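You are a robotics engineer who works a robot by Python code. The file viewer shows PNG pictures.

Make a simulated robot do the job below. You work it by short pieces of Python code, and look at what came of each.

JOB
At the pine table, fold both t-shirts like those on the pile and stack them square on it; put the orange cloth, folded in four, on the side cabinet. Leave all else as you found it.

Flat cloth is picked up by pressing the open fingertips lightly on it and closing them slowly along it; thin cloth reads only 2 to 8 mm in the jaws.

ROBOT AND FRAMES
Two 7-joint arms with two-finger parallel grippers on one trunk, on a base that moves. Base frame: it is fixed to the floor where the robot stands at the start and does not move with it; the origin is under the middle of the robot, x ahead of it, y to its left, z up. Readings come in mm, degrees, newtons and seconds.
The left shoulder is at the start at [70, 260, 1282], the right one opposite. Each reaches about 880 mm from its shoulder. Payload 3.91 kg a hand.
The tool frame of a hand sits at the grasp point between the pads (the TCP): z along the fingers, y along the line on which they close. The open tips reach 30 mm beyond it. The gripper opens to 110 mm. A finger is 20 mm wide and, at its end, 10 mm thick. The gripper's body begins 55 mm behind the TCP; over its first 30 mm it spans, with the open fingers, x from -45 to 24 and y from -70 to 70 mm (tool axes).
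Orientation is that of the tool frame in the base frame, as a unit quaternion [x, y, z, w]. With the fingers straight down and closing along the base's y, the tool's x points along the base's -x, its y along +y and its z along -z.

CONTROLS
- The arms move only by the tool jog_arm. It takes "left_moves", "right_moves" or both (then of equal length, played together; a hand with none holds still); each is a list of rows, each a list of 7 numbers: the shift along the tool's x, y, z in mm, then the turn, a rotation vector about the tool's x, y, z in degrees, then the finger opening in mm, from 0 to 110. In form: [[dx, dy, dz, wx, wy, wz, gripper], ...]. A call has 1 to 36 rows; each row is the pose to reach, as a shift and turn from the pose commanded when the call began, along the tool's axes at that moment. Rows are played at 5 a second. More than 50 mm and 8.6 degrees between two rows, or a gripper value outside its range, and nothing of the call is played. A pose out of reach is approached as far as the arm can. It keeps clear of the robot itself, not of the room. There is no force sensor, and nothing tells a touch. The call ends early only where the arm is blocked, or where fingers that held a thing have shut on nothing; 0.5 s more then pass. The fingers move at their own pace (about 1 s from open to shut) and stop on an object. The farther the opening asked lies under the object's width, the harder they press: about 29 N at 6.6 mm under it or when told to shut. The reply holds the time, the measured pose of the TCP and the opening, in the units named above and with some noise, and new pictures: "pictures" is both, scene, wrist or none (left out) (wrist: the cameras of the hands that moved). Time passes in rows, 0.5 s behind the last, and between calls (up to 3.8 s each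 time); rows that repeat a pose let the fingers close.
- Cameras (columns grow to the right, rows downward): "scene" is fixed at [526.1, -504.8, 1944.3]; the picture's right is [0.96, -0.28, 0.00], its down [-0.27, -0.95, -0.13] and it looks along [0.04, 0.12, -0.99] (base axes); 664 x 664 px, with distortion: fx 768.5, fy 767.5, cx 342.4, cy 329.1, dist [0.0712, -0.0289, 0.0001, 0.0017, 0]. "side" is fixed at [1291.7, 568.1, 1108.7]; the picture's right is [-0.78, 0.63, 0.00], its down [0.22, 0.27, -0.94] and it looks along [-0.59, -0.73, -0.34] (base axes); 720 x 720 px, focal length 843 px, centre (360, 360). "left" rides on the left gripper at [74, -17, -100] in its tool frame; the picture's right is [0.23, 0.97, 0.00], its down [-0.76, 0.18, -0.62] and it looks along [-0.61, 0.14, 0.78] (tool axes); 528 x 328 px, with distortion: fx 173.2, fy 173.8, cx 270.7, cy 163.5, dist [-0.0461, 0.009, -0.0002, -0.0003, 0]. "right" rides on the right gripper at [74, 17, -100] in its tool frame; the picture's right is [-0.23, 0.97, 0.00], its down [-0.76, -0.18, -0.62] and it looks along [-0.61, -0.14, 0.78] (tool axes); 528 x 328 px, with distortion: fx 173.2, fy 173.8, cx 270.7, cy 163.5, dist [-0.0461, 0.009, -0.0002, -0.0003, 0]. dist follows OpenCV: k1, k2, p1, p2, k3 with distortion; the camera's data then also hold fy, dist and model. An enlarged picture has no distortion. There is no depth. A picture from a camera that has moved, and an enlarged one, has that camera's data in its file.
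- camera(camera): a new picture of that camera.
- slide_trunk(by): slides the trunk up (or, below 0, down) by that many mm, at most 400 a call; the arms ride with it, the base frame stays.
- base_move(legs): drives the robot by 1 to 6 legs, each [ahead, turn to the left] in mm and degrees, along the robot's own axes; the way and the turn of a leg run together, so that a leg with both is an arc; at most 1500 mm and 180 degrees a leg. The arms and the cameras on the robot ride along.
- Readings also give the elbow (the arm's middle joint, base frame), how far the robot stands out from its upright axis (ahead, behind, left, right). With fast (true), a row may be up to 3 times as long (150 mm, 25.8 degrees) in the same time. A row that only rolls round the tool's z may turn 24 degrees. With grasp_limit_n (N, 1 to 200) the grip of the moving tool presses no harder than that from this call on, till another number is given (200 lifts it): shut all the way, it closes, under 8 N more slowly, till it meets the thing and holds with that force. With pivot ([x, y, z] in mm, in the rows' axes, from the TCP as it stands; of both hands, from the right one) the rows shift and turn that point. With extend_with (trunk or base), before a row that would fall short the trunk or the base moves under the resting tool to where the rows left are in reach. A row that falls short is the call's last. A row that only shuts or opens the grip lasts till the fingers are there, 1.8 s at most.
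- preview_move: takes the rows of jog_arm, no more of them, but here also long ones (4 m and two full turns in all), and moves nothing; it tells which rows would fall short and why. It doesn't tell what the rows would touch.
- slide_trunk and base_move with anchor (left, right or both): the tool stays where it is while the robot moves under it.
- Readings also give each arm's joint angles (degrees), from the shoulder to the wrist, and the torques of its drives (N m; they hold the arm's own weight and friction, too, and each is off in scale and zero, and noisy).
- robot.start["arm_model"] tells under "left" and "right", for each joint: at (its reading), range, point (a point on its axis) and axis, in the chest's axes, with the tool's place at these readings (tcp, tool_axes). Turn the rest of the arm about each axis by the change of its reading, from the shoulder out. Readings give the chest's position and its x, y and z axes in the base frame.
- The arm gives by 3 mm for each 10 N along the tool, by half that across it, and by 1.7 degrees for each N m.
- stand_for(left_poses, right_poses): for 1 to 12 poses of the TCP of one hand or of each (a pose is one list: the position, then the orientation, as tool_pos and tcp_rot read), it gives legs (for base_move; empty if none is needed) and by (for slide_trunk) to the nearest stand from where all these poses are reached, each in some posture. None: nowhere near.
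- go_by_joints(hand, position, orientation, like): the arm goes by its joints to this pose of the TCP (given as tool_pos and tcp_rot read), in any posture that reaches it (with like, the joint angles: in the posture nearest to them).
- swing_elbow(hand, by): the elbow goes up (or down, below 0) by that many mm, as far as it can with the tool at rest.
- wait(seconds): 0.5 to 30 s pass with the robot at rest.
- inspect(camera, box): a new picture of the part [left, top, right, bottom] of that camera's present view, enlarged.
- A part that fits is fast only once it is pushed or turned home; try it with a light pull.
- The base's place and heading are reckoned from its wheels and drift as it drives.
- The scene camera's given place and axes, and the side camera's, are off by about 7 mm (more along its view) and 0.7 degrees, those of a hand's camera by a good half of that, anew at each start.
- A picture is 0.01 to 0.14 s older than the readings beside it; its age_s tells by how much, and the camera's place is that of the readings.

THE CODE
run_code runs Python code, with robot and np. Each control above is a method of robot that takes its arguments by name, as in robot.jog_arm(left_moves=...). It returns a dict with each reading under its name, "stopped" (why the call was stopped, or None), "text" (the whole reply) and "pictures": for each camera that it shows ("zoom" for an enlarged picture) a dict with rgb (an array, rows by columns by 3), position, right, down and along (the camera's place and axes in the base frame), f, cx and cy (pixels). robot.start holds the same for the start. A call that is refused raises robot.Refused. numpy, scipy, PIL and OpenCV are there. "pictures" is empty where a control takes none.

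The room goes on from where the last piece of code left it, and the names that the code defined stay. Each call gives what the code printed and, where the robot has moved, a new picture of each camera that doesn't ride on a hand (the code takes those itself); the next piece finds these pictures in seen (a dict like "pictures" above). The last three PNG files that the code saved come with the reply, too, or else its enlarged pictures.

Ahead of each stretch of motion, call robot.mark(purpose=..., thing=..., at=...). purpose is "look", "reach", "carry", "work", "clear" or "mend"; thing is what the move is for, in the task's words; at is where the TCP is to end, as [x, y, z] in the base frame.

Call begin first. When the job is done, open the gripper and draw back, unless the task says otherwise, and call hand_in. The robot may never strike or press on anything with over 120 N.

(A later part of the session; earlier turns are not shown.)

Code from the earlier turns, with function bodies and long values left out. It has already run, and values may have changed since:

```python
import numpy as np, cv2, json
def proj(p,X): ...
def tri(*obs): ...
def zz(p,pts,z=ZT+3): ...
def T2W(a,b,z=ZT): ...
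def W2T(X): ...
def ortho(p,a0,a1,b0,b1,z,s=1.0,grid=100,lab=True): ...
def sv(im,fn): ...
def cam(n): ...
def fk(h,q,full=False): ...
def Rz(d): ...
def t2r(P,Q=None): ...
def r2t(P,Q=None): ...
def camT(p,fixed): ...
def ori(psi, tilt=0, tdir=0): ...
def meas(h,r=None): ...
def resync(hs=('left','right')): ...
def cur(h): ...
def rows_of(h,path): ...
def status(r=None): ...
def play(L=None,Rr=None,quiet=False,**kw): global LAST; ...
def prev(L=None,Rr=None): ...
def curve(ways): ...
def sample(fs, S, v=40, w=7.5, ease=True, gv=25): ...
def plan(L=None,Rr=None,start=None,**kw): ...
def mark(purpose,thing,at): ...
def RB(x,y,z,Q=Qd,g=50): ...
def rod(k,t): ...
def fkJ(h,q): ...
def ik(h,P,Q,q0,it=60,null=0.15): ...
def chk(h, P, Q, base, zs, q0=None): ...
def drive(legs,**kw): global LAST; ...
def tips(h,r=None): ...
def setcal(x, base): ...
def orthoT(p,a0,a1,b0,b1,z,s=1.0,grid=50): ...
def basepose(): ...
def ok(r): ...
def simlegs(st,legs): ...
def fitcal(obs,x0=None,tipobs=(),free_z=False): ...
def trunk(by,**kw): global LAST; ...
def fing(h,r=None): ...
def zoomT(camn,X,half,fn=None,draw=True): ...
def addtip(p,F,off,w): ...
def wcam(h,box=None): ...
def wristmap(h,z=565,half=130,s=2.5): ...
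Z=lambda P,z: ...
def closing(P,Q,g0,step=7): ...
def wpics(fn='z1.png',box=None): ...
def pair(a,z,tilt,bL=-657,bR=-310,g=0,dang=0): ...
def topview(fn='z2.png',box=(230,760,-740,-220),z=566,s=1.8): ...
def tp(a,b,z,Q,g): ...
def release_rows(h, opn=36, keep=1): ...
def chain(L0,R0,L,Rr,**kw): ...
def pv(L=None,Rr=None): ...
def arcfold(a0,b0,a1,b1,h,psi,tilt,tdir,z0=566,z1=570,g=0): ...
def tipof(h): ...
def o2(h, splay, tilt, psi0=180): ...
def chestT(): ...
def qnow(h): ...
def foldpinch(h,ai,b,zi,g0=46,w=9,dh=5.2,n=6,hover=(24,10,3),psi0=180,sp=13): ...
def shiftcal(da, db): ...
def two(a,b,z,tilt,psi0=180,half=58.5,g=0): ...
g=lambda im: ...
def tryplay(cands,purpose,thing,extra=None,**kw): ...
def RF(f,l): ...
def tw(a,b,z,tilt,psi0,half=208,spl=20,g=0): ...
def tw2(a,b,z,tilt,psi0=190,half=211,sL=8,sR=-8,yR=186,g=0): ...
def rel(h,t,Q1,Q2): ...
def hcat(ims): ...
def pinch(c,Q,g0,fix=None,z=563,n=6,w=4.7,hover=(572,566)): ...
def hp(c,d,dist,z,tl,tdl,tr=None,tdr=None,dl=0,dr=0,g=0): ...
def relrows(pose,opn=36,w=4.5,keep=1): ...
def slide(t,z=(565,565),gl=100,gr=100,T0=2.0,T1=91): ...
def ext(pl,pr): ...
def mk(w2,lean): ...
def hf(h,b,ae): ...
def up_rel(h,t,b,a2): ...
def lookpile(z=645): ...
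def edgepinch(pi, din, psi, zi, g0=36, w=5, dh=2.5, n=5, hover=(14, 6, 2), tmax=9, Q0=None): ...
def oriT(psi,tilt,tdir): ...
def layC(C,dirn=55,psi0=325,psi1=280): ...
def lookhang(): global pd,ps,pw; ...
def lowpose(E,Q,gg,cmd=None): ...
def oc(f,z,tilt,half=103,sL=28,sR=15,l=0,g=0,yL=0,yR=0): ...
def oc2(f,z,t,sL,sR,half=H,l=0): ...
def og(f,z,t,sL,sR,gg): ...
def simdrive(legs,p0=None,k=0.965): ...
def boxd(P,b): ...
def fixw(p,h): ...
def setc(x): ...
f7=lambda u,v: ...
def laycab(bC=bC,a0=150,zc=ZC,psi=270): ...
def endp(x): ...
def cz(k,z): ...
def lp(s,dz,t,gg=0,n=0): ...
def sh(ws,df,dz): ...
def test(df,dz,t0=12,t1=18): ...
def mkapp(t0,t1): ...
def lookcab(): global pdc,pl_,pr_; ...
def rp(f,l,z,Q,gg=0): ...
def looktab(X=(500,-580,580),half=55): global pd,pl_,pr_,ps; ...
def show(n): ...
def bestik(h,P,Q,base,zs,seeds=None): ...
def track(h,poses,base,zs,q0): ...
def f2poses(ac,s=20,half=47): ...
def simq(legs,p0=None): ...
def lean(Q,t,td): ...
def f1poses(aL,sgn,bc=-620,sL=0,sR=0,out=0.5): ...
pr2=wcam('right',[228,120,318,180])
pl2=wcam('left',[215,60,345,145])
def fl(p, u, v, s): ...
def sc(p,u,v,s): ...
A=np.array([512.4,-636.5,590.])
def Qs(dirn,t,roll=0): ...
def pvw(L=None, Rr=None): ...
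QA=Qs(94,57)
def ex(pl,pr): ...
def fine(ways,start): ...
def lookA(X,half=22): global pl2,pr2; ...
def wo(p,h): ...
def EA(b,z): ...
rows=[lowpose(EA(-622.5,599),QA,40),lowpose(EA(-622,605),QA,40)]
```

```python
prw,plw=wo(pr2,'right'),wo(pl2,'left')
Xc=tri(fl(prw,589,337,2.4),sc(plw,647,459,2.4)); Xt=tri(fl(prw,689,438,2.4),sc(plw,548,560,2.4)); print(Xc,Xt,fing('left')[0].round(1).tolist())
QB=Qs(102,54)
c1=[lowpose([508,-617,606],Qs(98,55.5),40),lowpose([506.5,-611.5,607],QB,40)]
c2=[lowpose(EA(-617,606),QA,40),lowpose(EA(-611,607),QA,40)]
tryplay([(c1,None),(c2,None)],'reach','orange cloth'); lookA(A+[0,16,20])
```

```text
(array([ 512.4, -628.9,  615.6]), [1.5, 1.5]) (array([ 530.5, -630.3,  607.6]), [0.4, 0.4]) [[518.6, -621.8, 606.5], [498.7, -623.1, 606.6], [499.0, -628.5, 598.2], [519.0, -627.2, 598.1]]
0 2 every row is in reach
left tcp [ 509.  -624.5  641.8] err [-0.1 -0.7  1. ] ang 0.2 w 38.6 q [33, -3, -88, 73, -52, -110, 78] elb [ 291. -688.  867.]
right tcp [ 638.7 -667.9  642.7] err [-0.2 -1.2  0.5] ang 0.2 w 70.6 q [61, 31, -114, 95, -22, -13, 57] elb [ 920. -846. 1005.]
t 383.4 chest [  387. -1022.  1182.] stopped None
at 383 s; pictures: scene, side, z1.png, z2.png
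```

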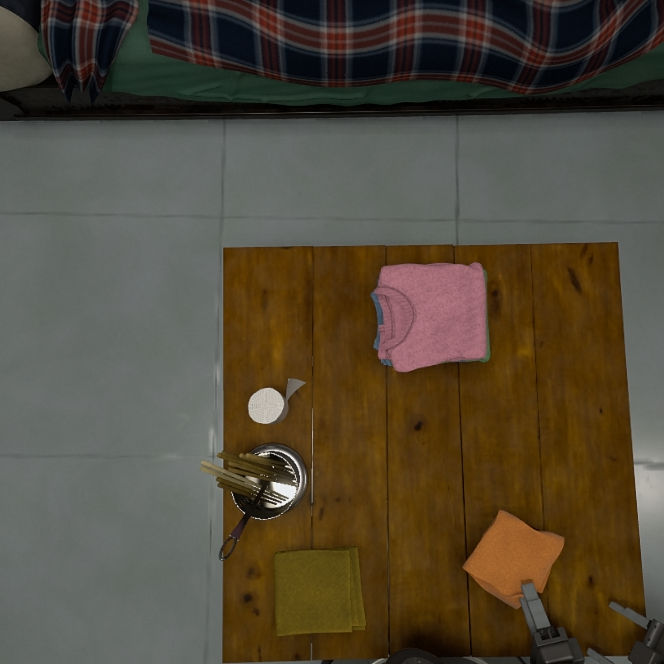

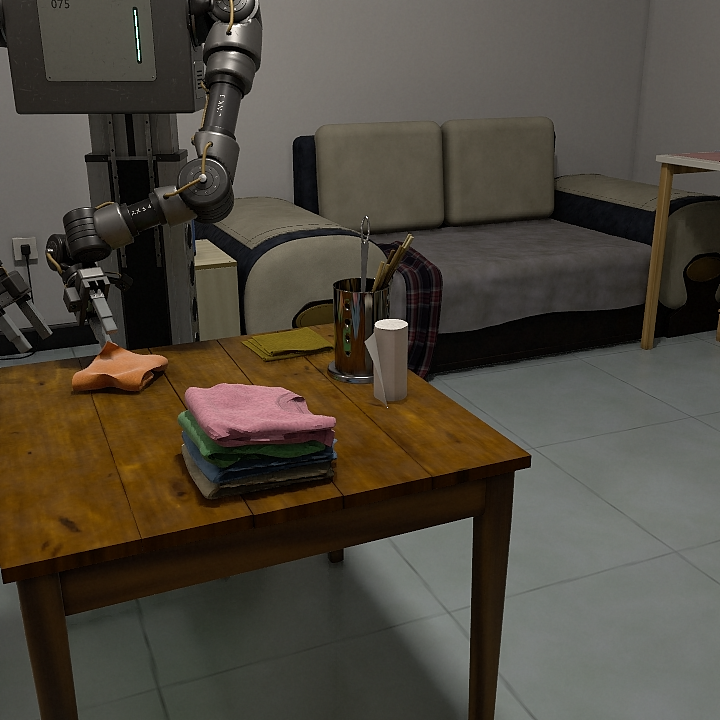

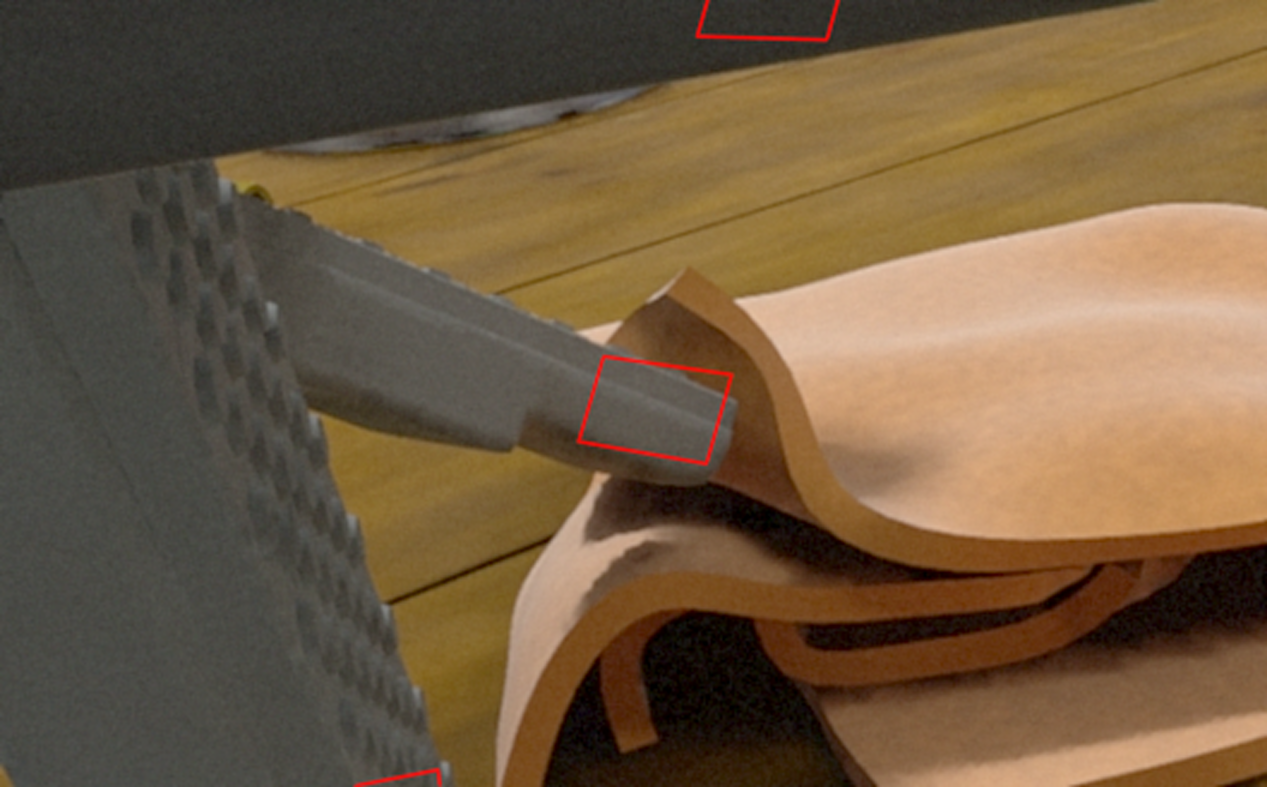

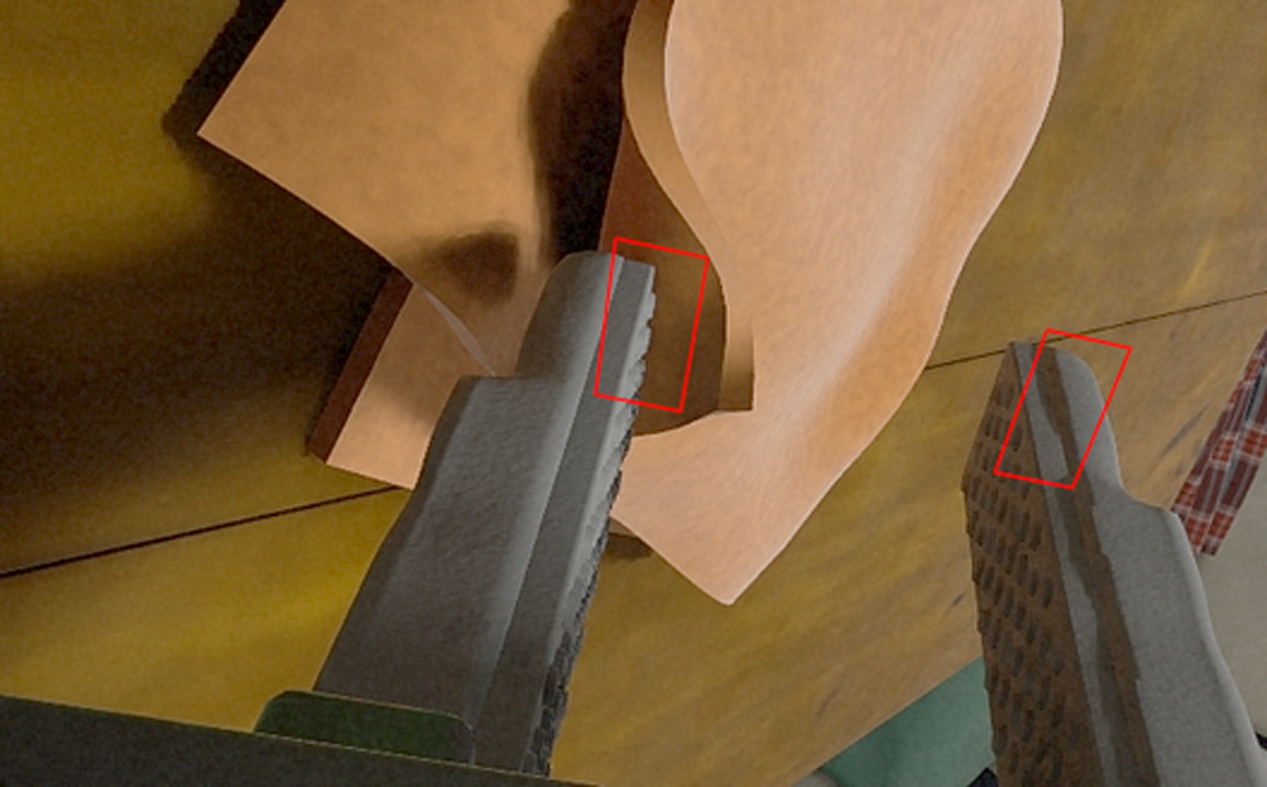

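```python
rows=[lowpose([506.5,-610.5,603],QB,36),lowpose([506.3,-609.5,598.5],QB,28)]
tryplay([(rows,None)],'reach','orange cloth'); lookA(A+[0,20,20])
```

```text
0 2 every row is in reach
left tcp [ 510.1 -625.6  629.1] err [ 0.5 -0.4  1.7] ang 0.2 w 27.7 q [34, -4, -91, 69, -51, -107, 80] elb [ 299. -689.  870.]
right tcp [ 638.8 -667.9  642.7] err [-0.1 -1.2  0.5] ang 0.2 w 70.6 q [61, 31, -114, 95, -22, -13, 57] elb [ 920. -846. 1005.]
t 384.2 chest [  387. -1022.  1182.] stopped None
at 384 s; pictures: scene, side, z1.png, z2.png
```

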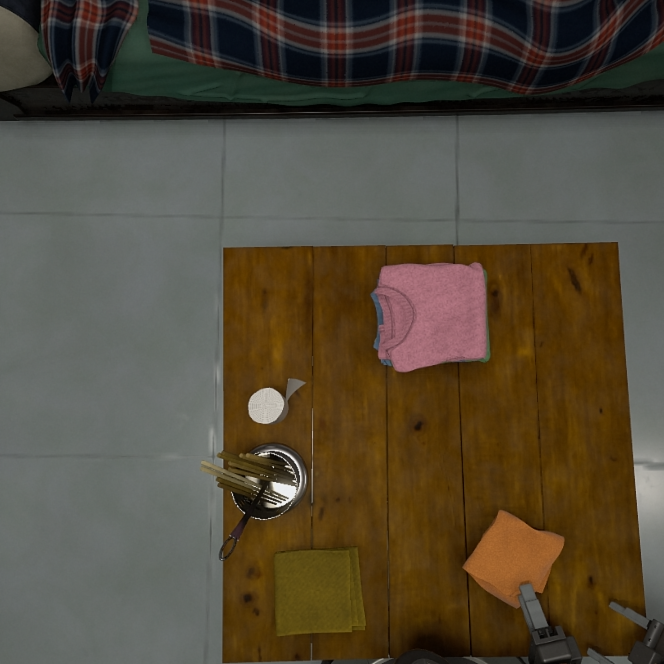

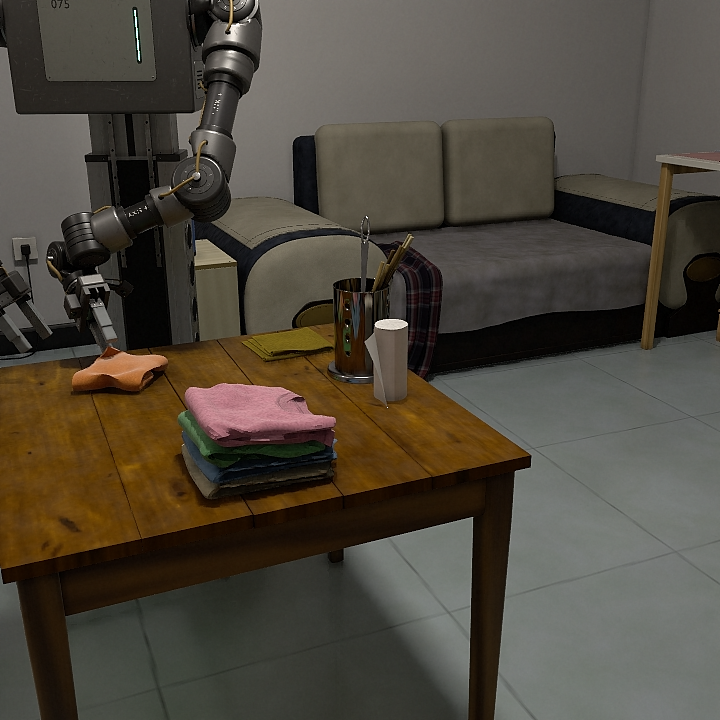

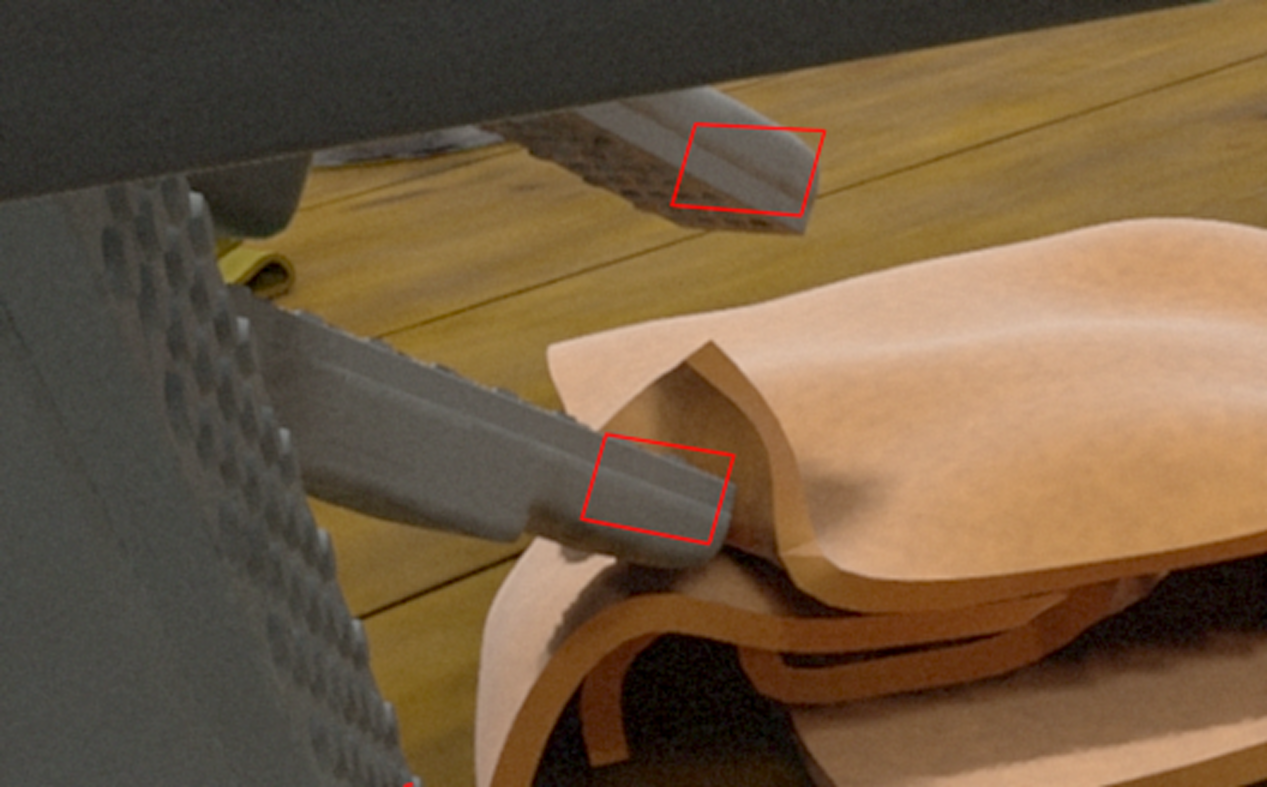

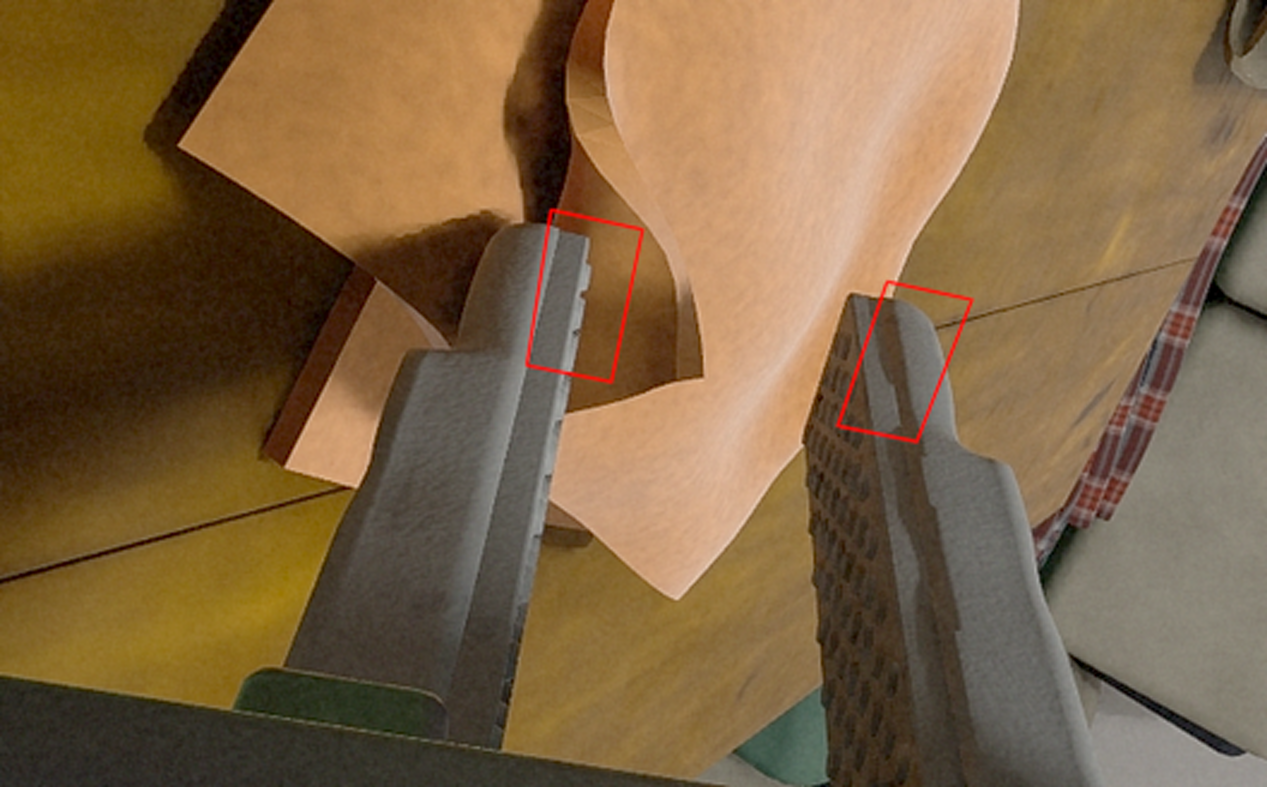

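```python
prw,plw=wo(pr2,'right'),wo(pl2,'left')
print(tri(fl(prw,712,341,2.4),sc(plw,704,377,2.4)),tri(fl(prw,686,363,2.4),sc(plw,677,379,2.4)),fing('left')[0].round(1).tolist())
rows=[lowpose([506.3,-609.7,598.5-0.3*k],Qs(102+k,54-7*(k+1)),28) for k in range(5)]
tryplay([(rows,None)],'reach','orange cloth'); lookA(A+[0,24,16])
```

```text
(array([ 508.5, -604.4,  611.9]), [1.7, 1.7]) (array([ 508.8, -608.3,  610.7]), [1.8, 1.8]) [[516.6, -607.7, 600.3], [497.1, -611.9, 600.3], [498.3, -617.6, 592.2], [517.9, -613.4, 592.2]]
0 5 every row is in reach
left tcp [ 505.4 -607.2  630.9] err [ 0.  -0.8  0.7] ang 0.3 w 27.7 q [23, 0, -47, 78, -67, -93, 59] elb [ 254. -717.  841.]
right tcp [ 638.8 -667.9  642.7] err [-0.1 -1.2  0.5] ang 0.2 w 70.6 q [61, 31, -114, 95, -22, -13, 57] elb [ 920. -846. 1005.]
t 385.8 chest [  387. -1023.  1182.] stopped None
at 386 s; pictures: scene, side, z1.png, z2.png
```

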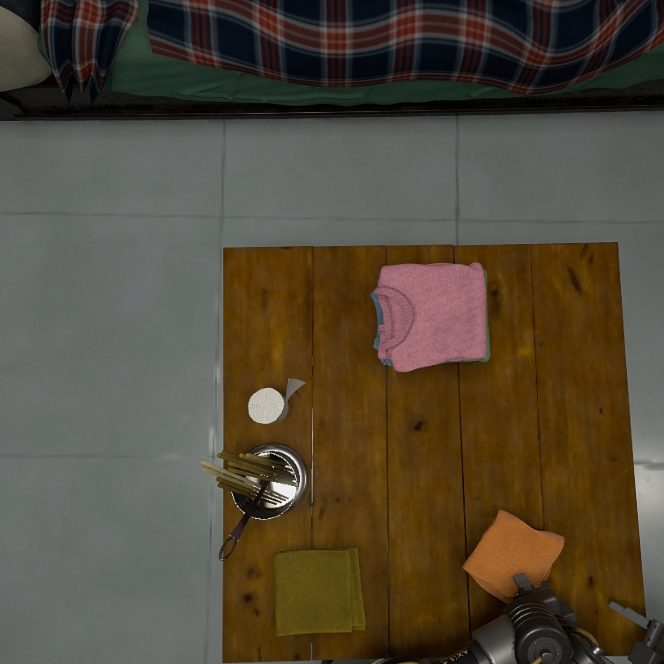

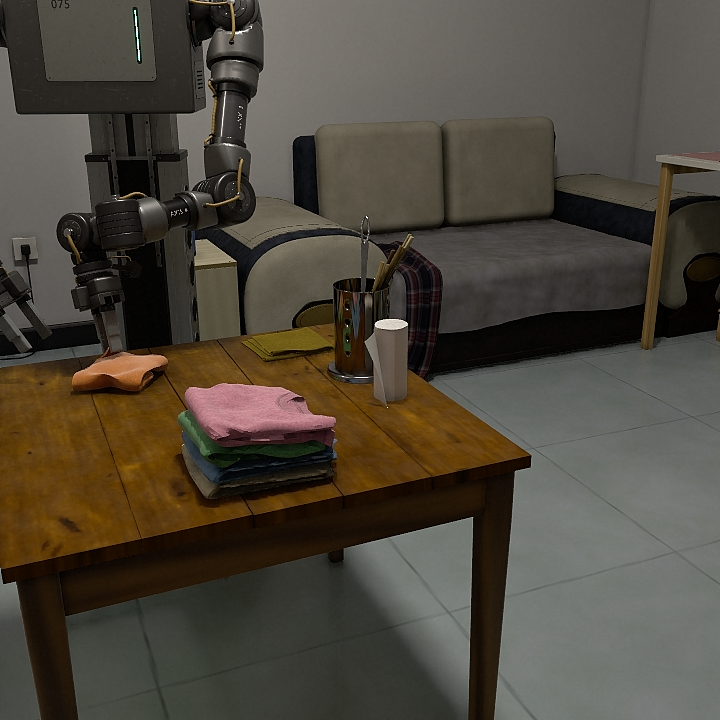

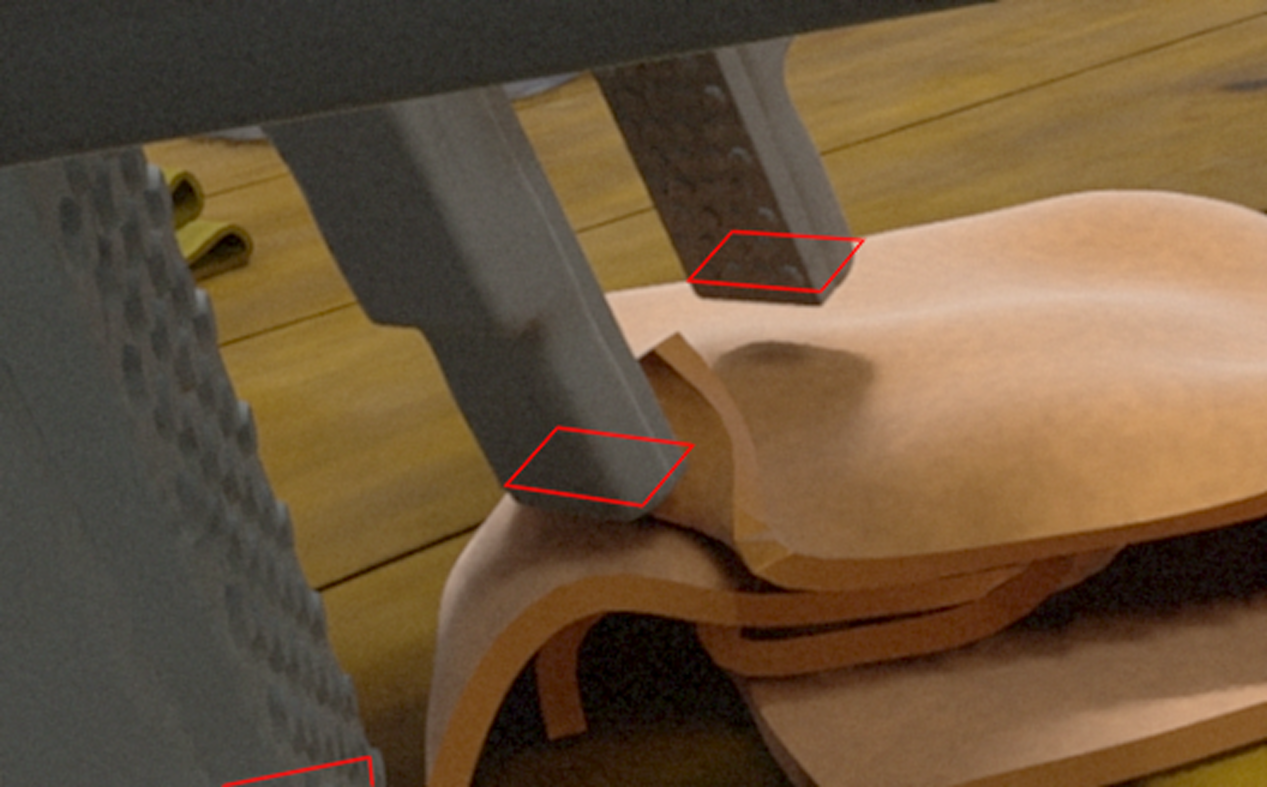

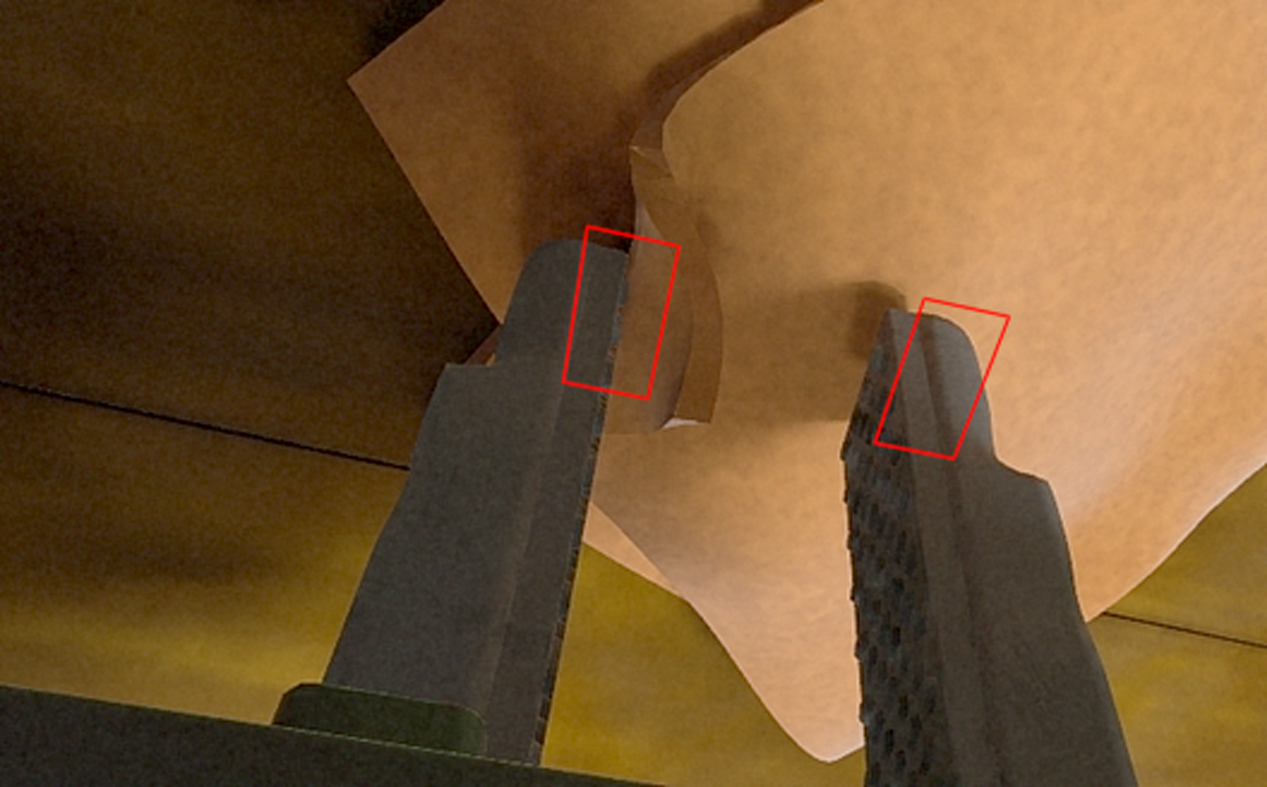

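```python
QC=Qs(106,17)
rows=[lowpose([506.2,-609.2,596.3],QC,20),lowpose([506,-608.5,595.5],QC,12),lowpose([506,-608,595],QC,3,0),lowpose([506,-608,595],QC,3,0)]
tryplay([(rows,None)],'reach','orange cloth'); lookA(A+[0,26,14])
```

```text
0 4 every row is in reach
left tcp [ 507.8 -615.9  625.2] err [-0.3 -0.8  1.1] ang 0.3 w 3.5 q [22, -1, -46, 77, -66, -92, 58] elb [ 256. -721.  840.]
right tcp [ 638.8 -668.   642.7] err [-0.1 -1.3  0.5] ang 0.2 w 70.6 q [61, 31, -114, 95, -22, -13, 57] elb [ 920. -846. 1005.]
t 386.6 chest [  387. -1023.  1182.] stopped None
at 387 s; pictures: scene, side, z1.png, z2.png
```

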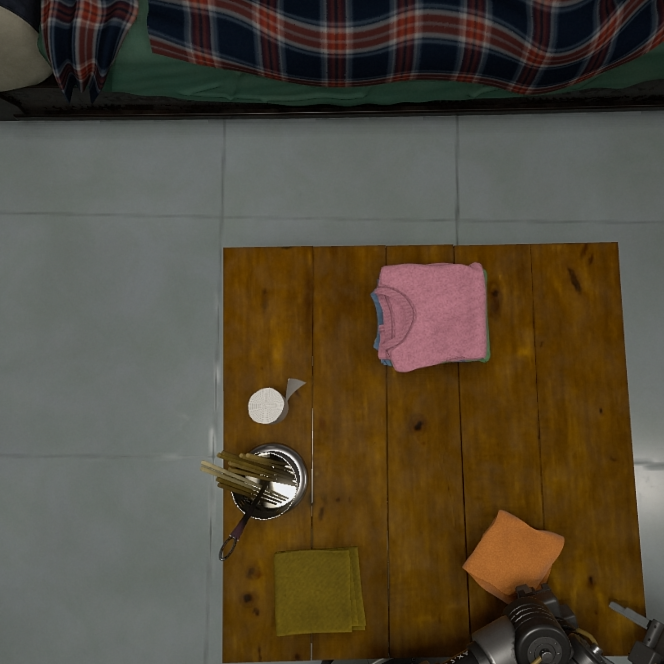

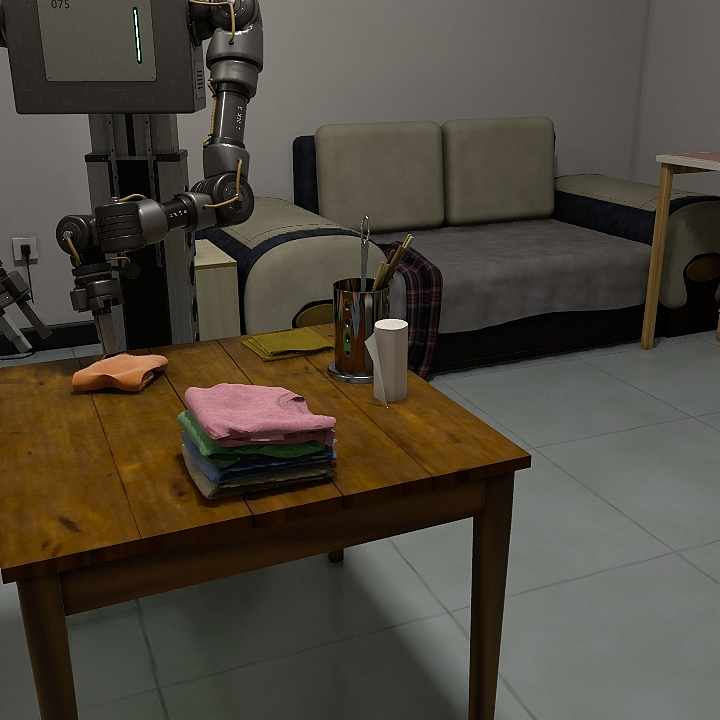

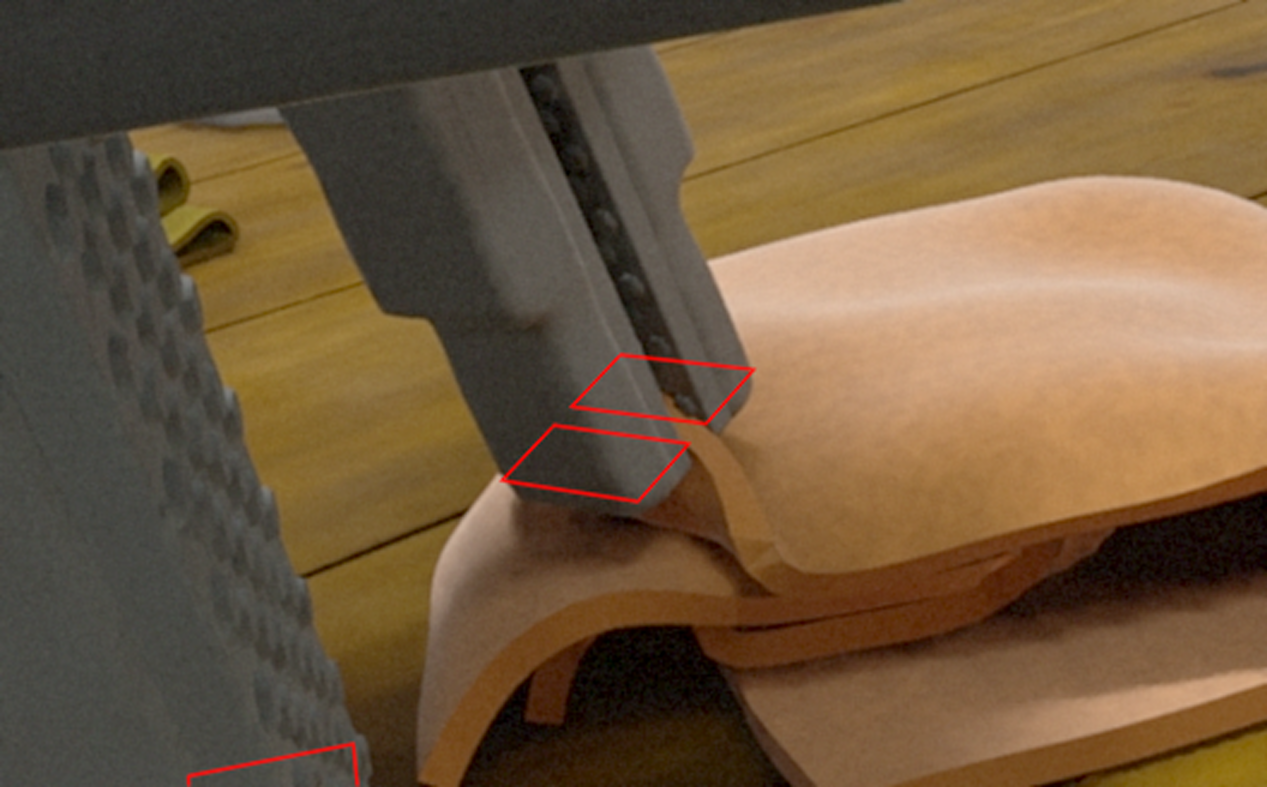

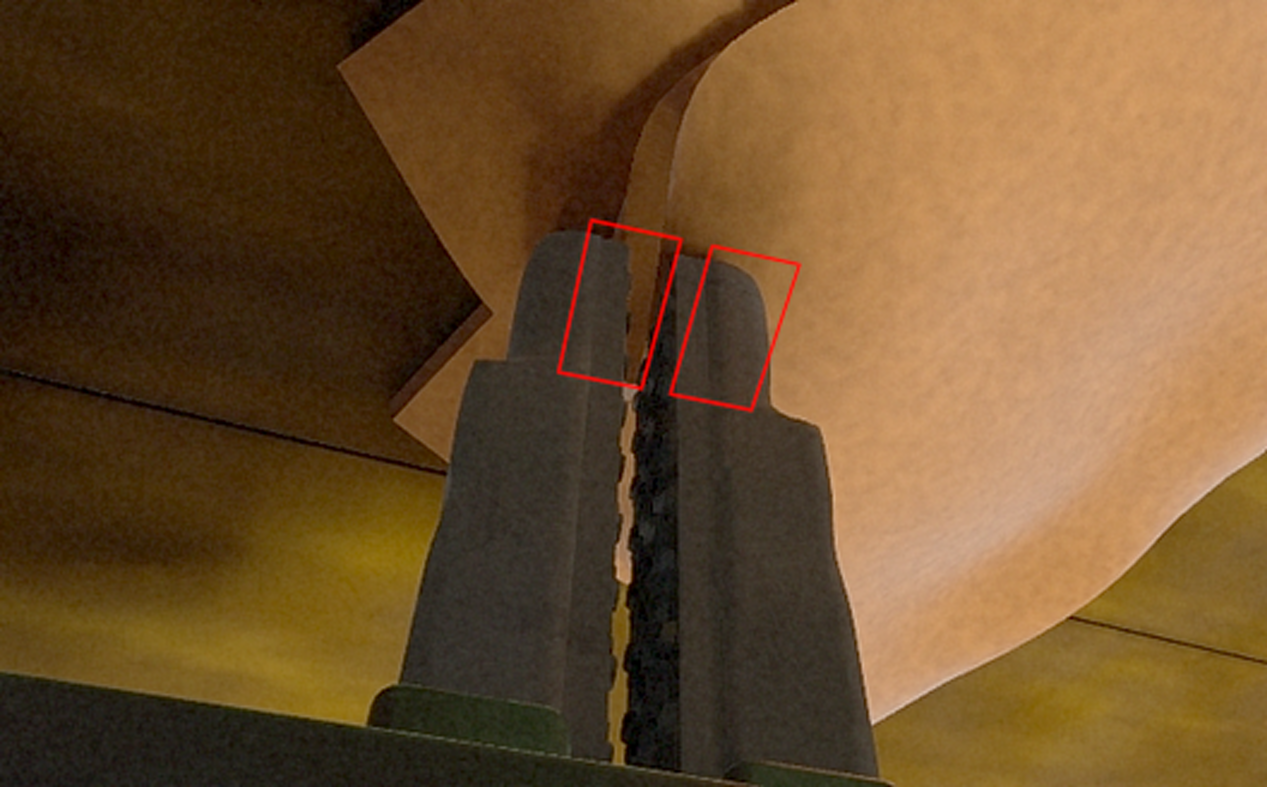

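```python
cands=[]
for zt,bt in ((690,-490),(675,-490),(665,-500)):
    pl,pr=plan([tp(508,-585,635,Qs(85,10),0),tp(506,-540,zt-8,ori(-45),0),tp(500,bt,zt,ori(-85,12,-90),0)],
               [tp(640,-660,622,ori(178,24,160),55),tp(630,-660,625,ori(205,14,150),42),tp(610,-650,620,ori(232,8,145),36)],v=32)
    cands.append((pl,pr))
tryplay(cands,'work','orange cloth')
looktab((510,-560,600),60)
```

```text
0 17 every row is in reach
left tcp [ 500.1 -484.7  720.9] err [ 0.1 -0.9  1.6] ang 0.3 w 2.7 q [29, -12, -8, 71, 0, -111, -140] elb [ 326. -702.  875.]
right tcp [ 613.3 -653.2  650.4] err [-0.2 -0.8  0.7] ang 0.5 w 35.9 q [73, 10, -126, 92, -44, -18, 5] elb [ 820. -735. 1057.]
t 392.8 chest [  387. -1022.  1183.] stopped None
at 393 s; pictures: scene, side, z2.png, z3.png, z1.png
```

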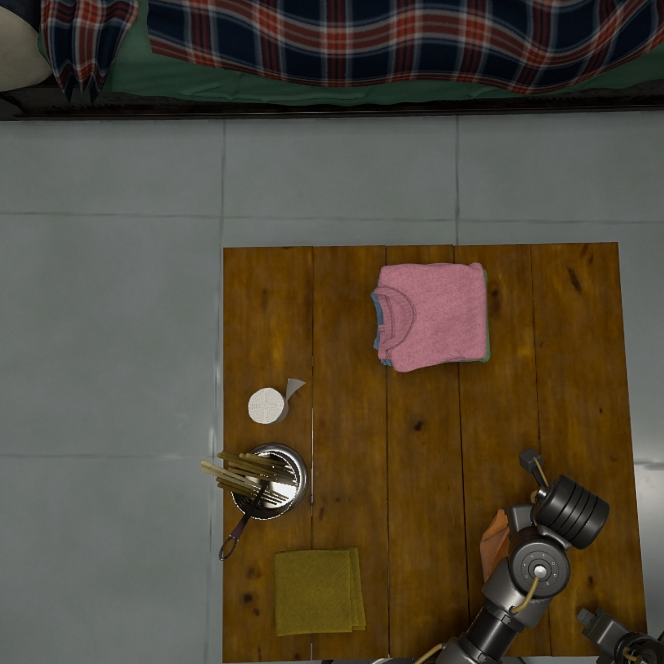

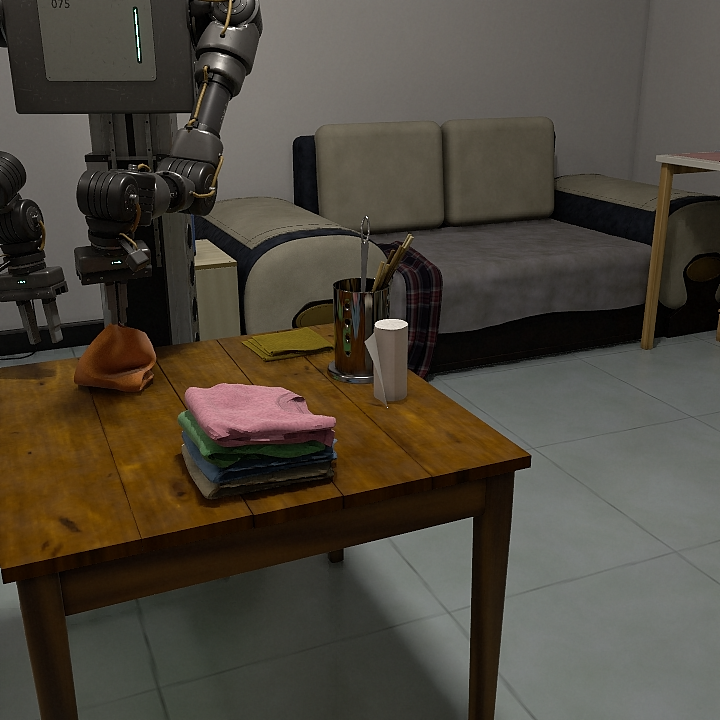

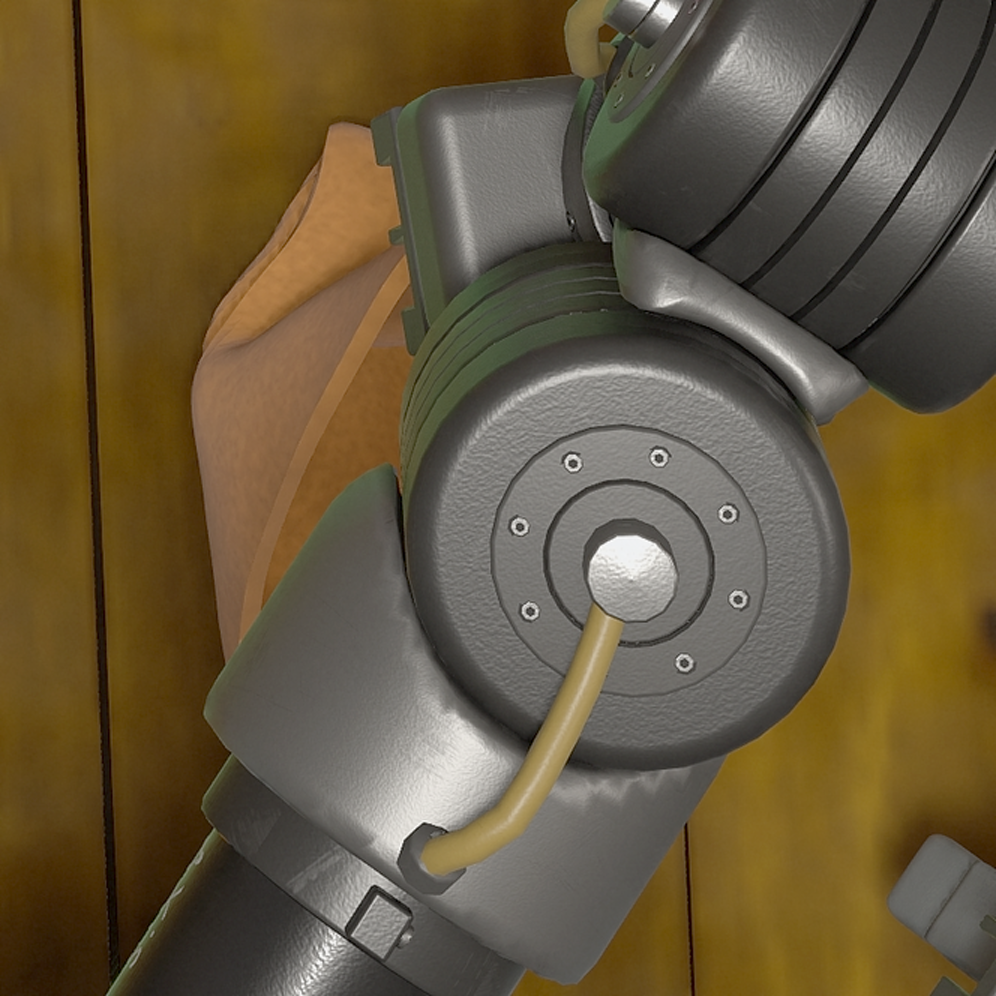

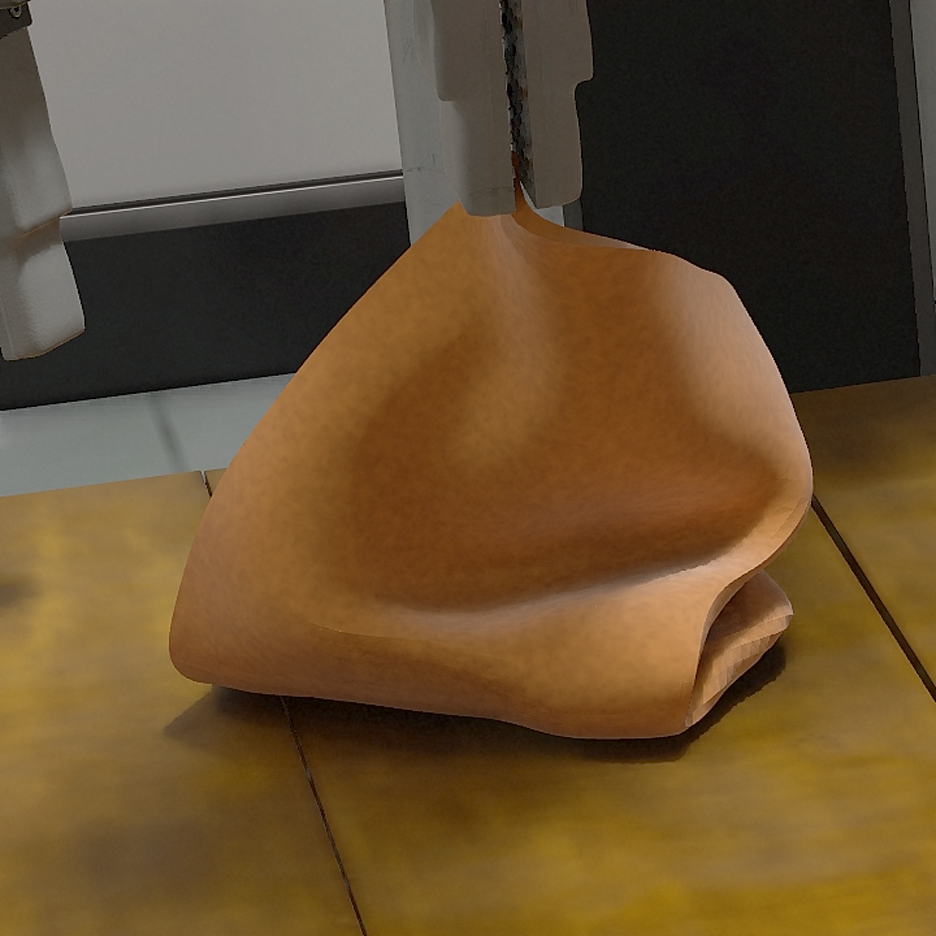

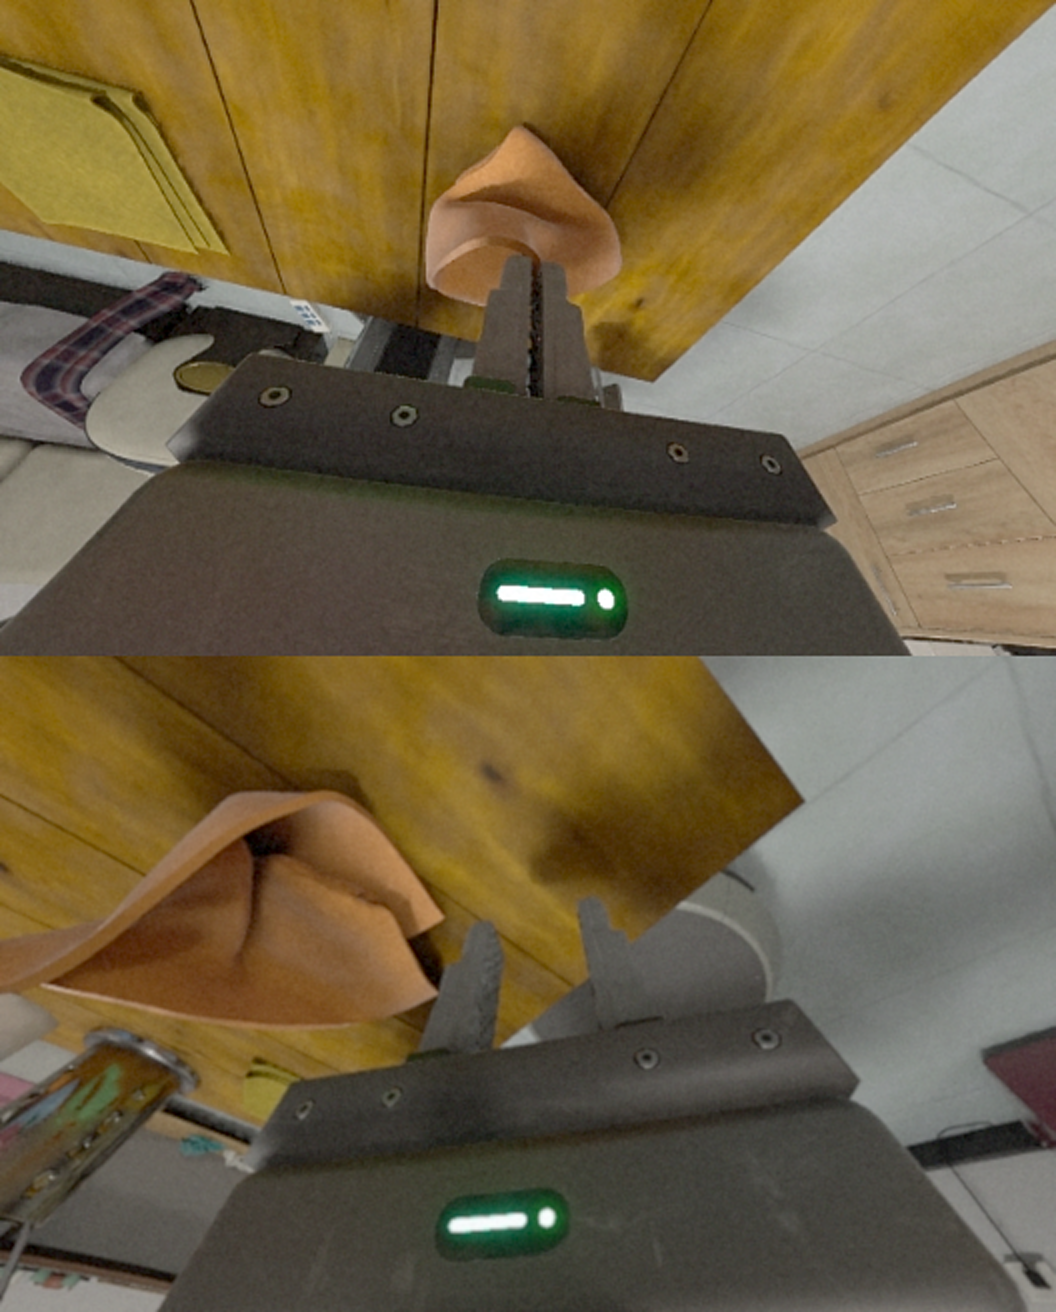

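```python
mark('work','orange cloth',cur('left')[0])
r=robot.swing_elbow(hand='left',by=230); LAST=r; status(); print(r['text'][:200])
pr2,im=zoomT('right',(530,-600,575),50); sv(cv2.resize(g(im[::-1,::-1]),None,fx=2.4,fy=2.4,interpolation=cv2.INTER_CUBIC),'z1.png')
ps,im=zoomT('scene',(520,-590,580),50,draw=False); sv(cv2.resize(g(im),None,fx=1.5,fy=1.5,interpolation=cv2.INTER_CUBIC),'z2.png')
```

```text
left tcp [ 500.4 -484.7  720.8] err [ 0.4 -0.9  1.5] ang 0.4 w 2.7 q [31, -10, -21, 69, 31, -112, -161] elb [ 319. -688.  879.]
right tcp [ 613.7 -653.1  650.2] err [ 0.2 -0.7  0.5] ang 0.3 w 35.9 q [73, 10, -126, 92, -44, -18, 5] elb [ 822. -736. 1057.]
t 393.9 chest [  387. -1022.  1182.] stopped None
time_s: 393.9
left_tool_pos: [764.7, -612.2, 725.4]
left_tcp_rot: [0.768, 0.632, -0.083, 0.058]
left_gripper_width: 2.7
left_joint angles: [31.1, -9.6, -20.9, 68.6, 30.7, -112.1, -160.7]
left_joint to
at 394 s; pictures: scene, side, z1.png, z2.png
```

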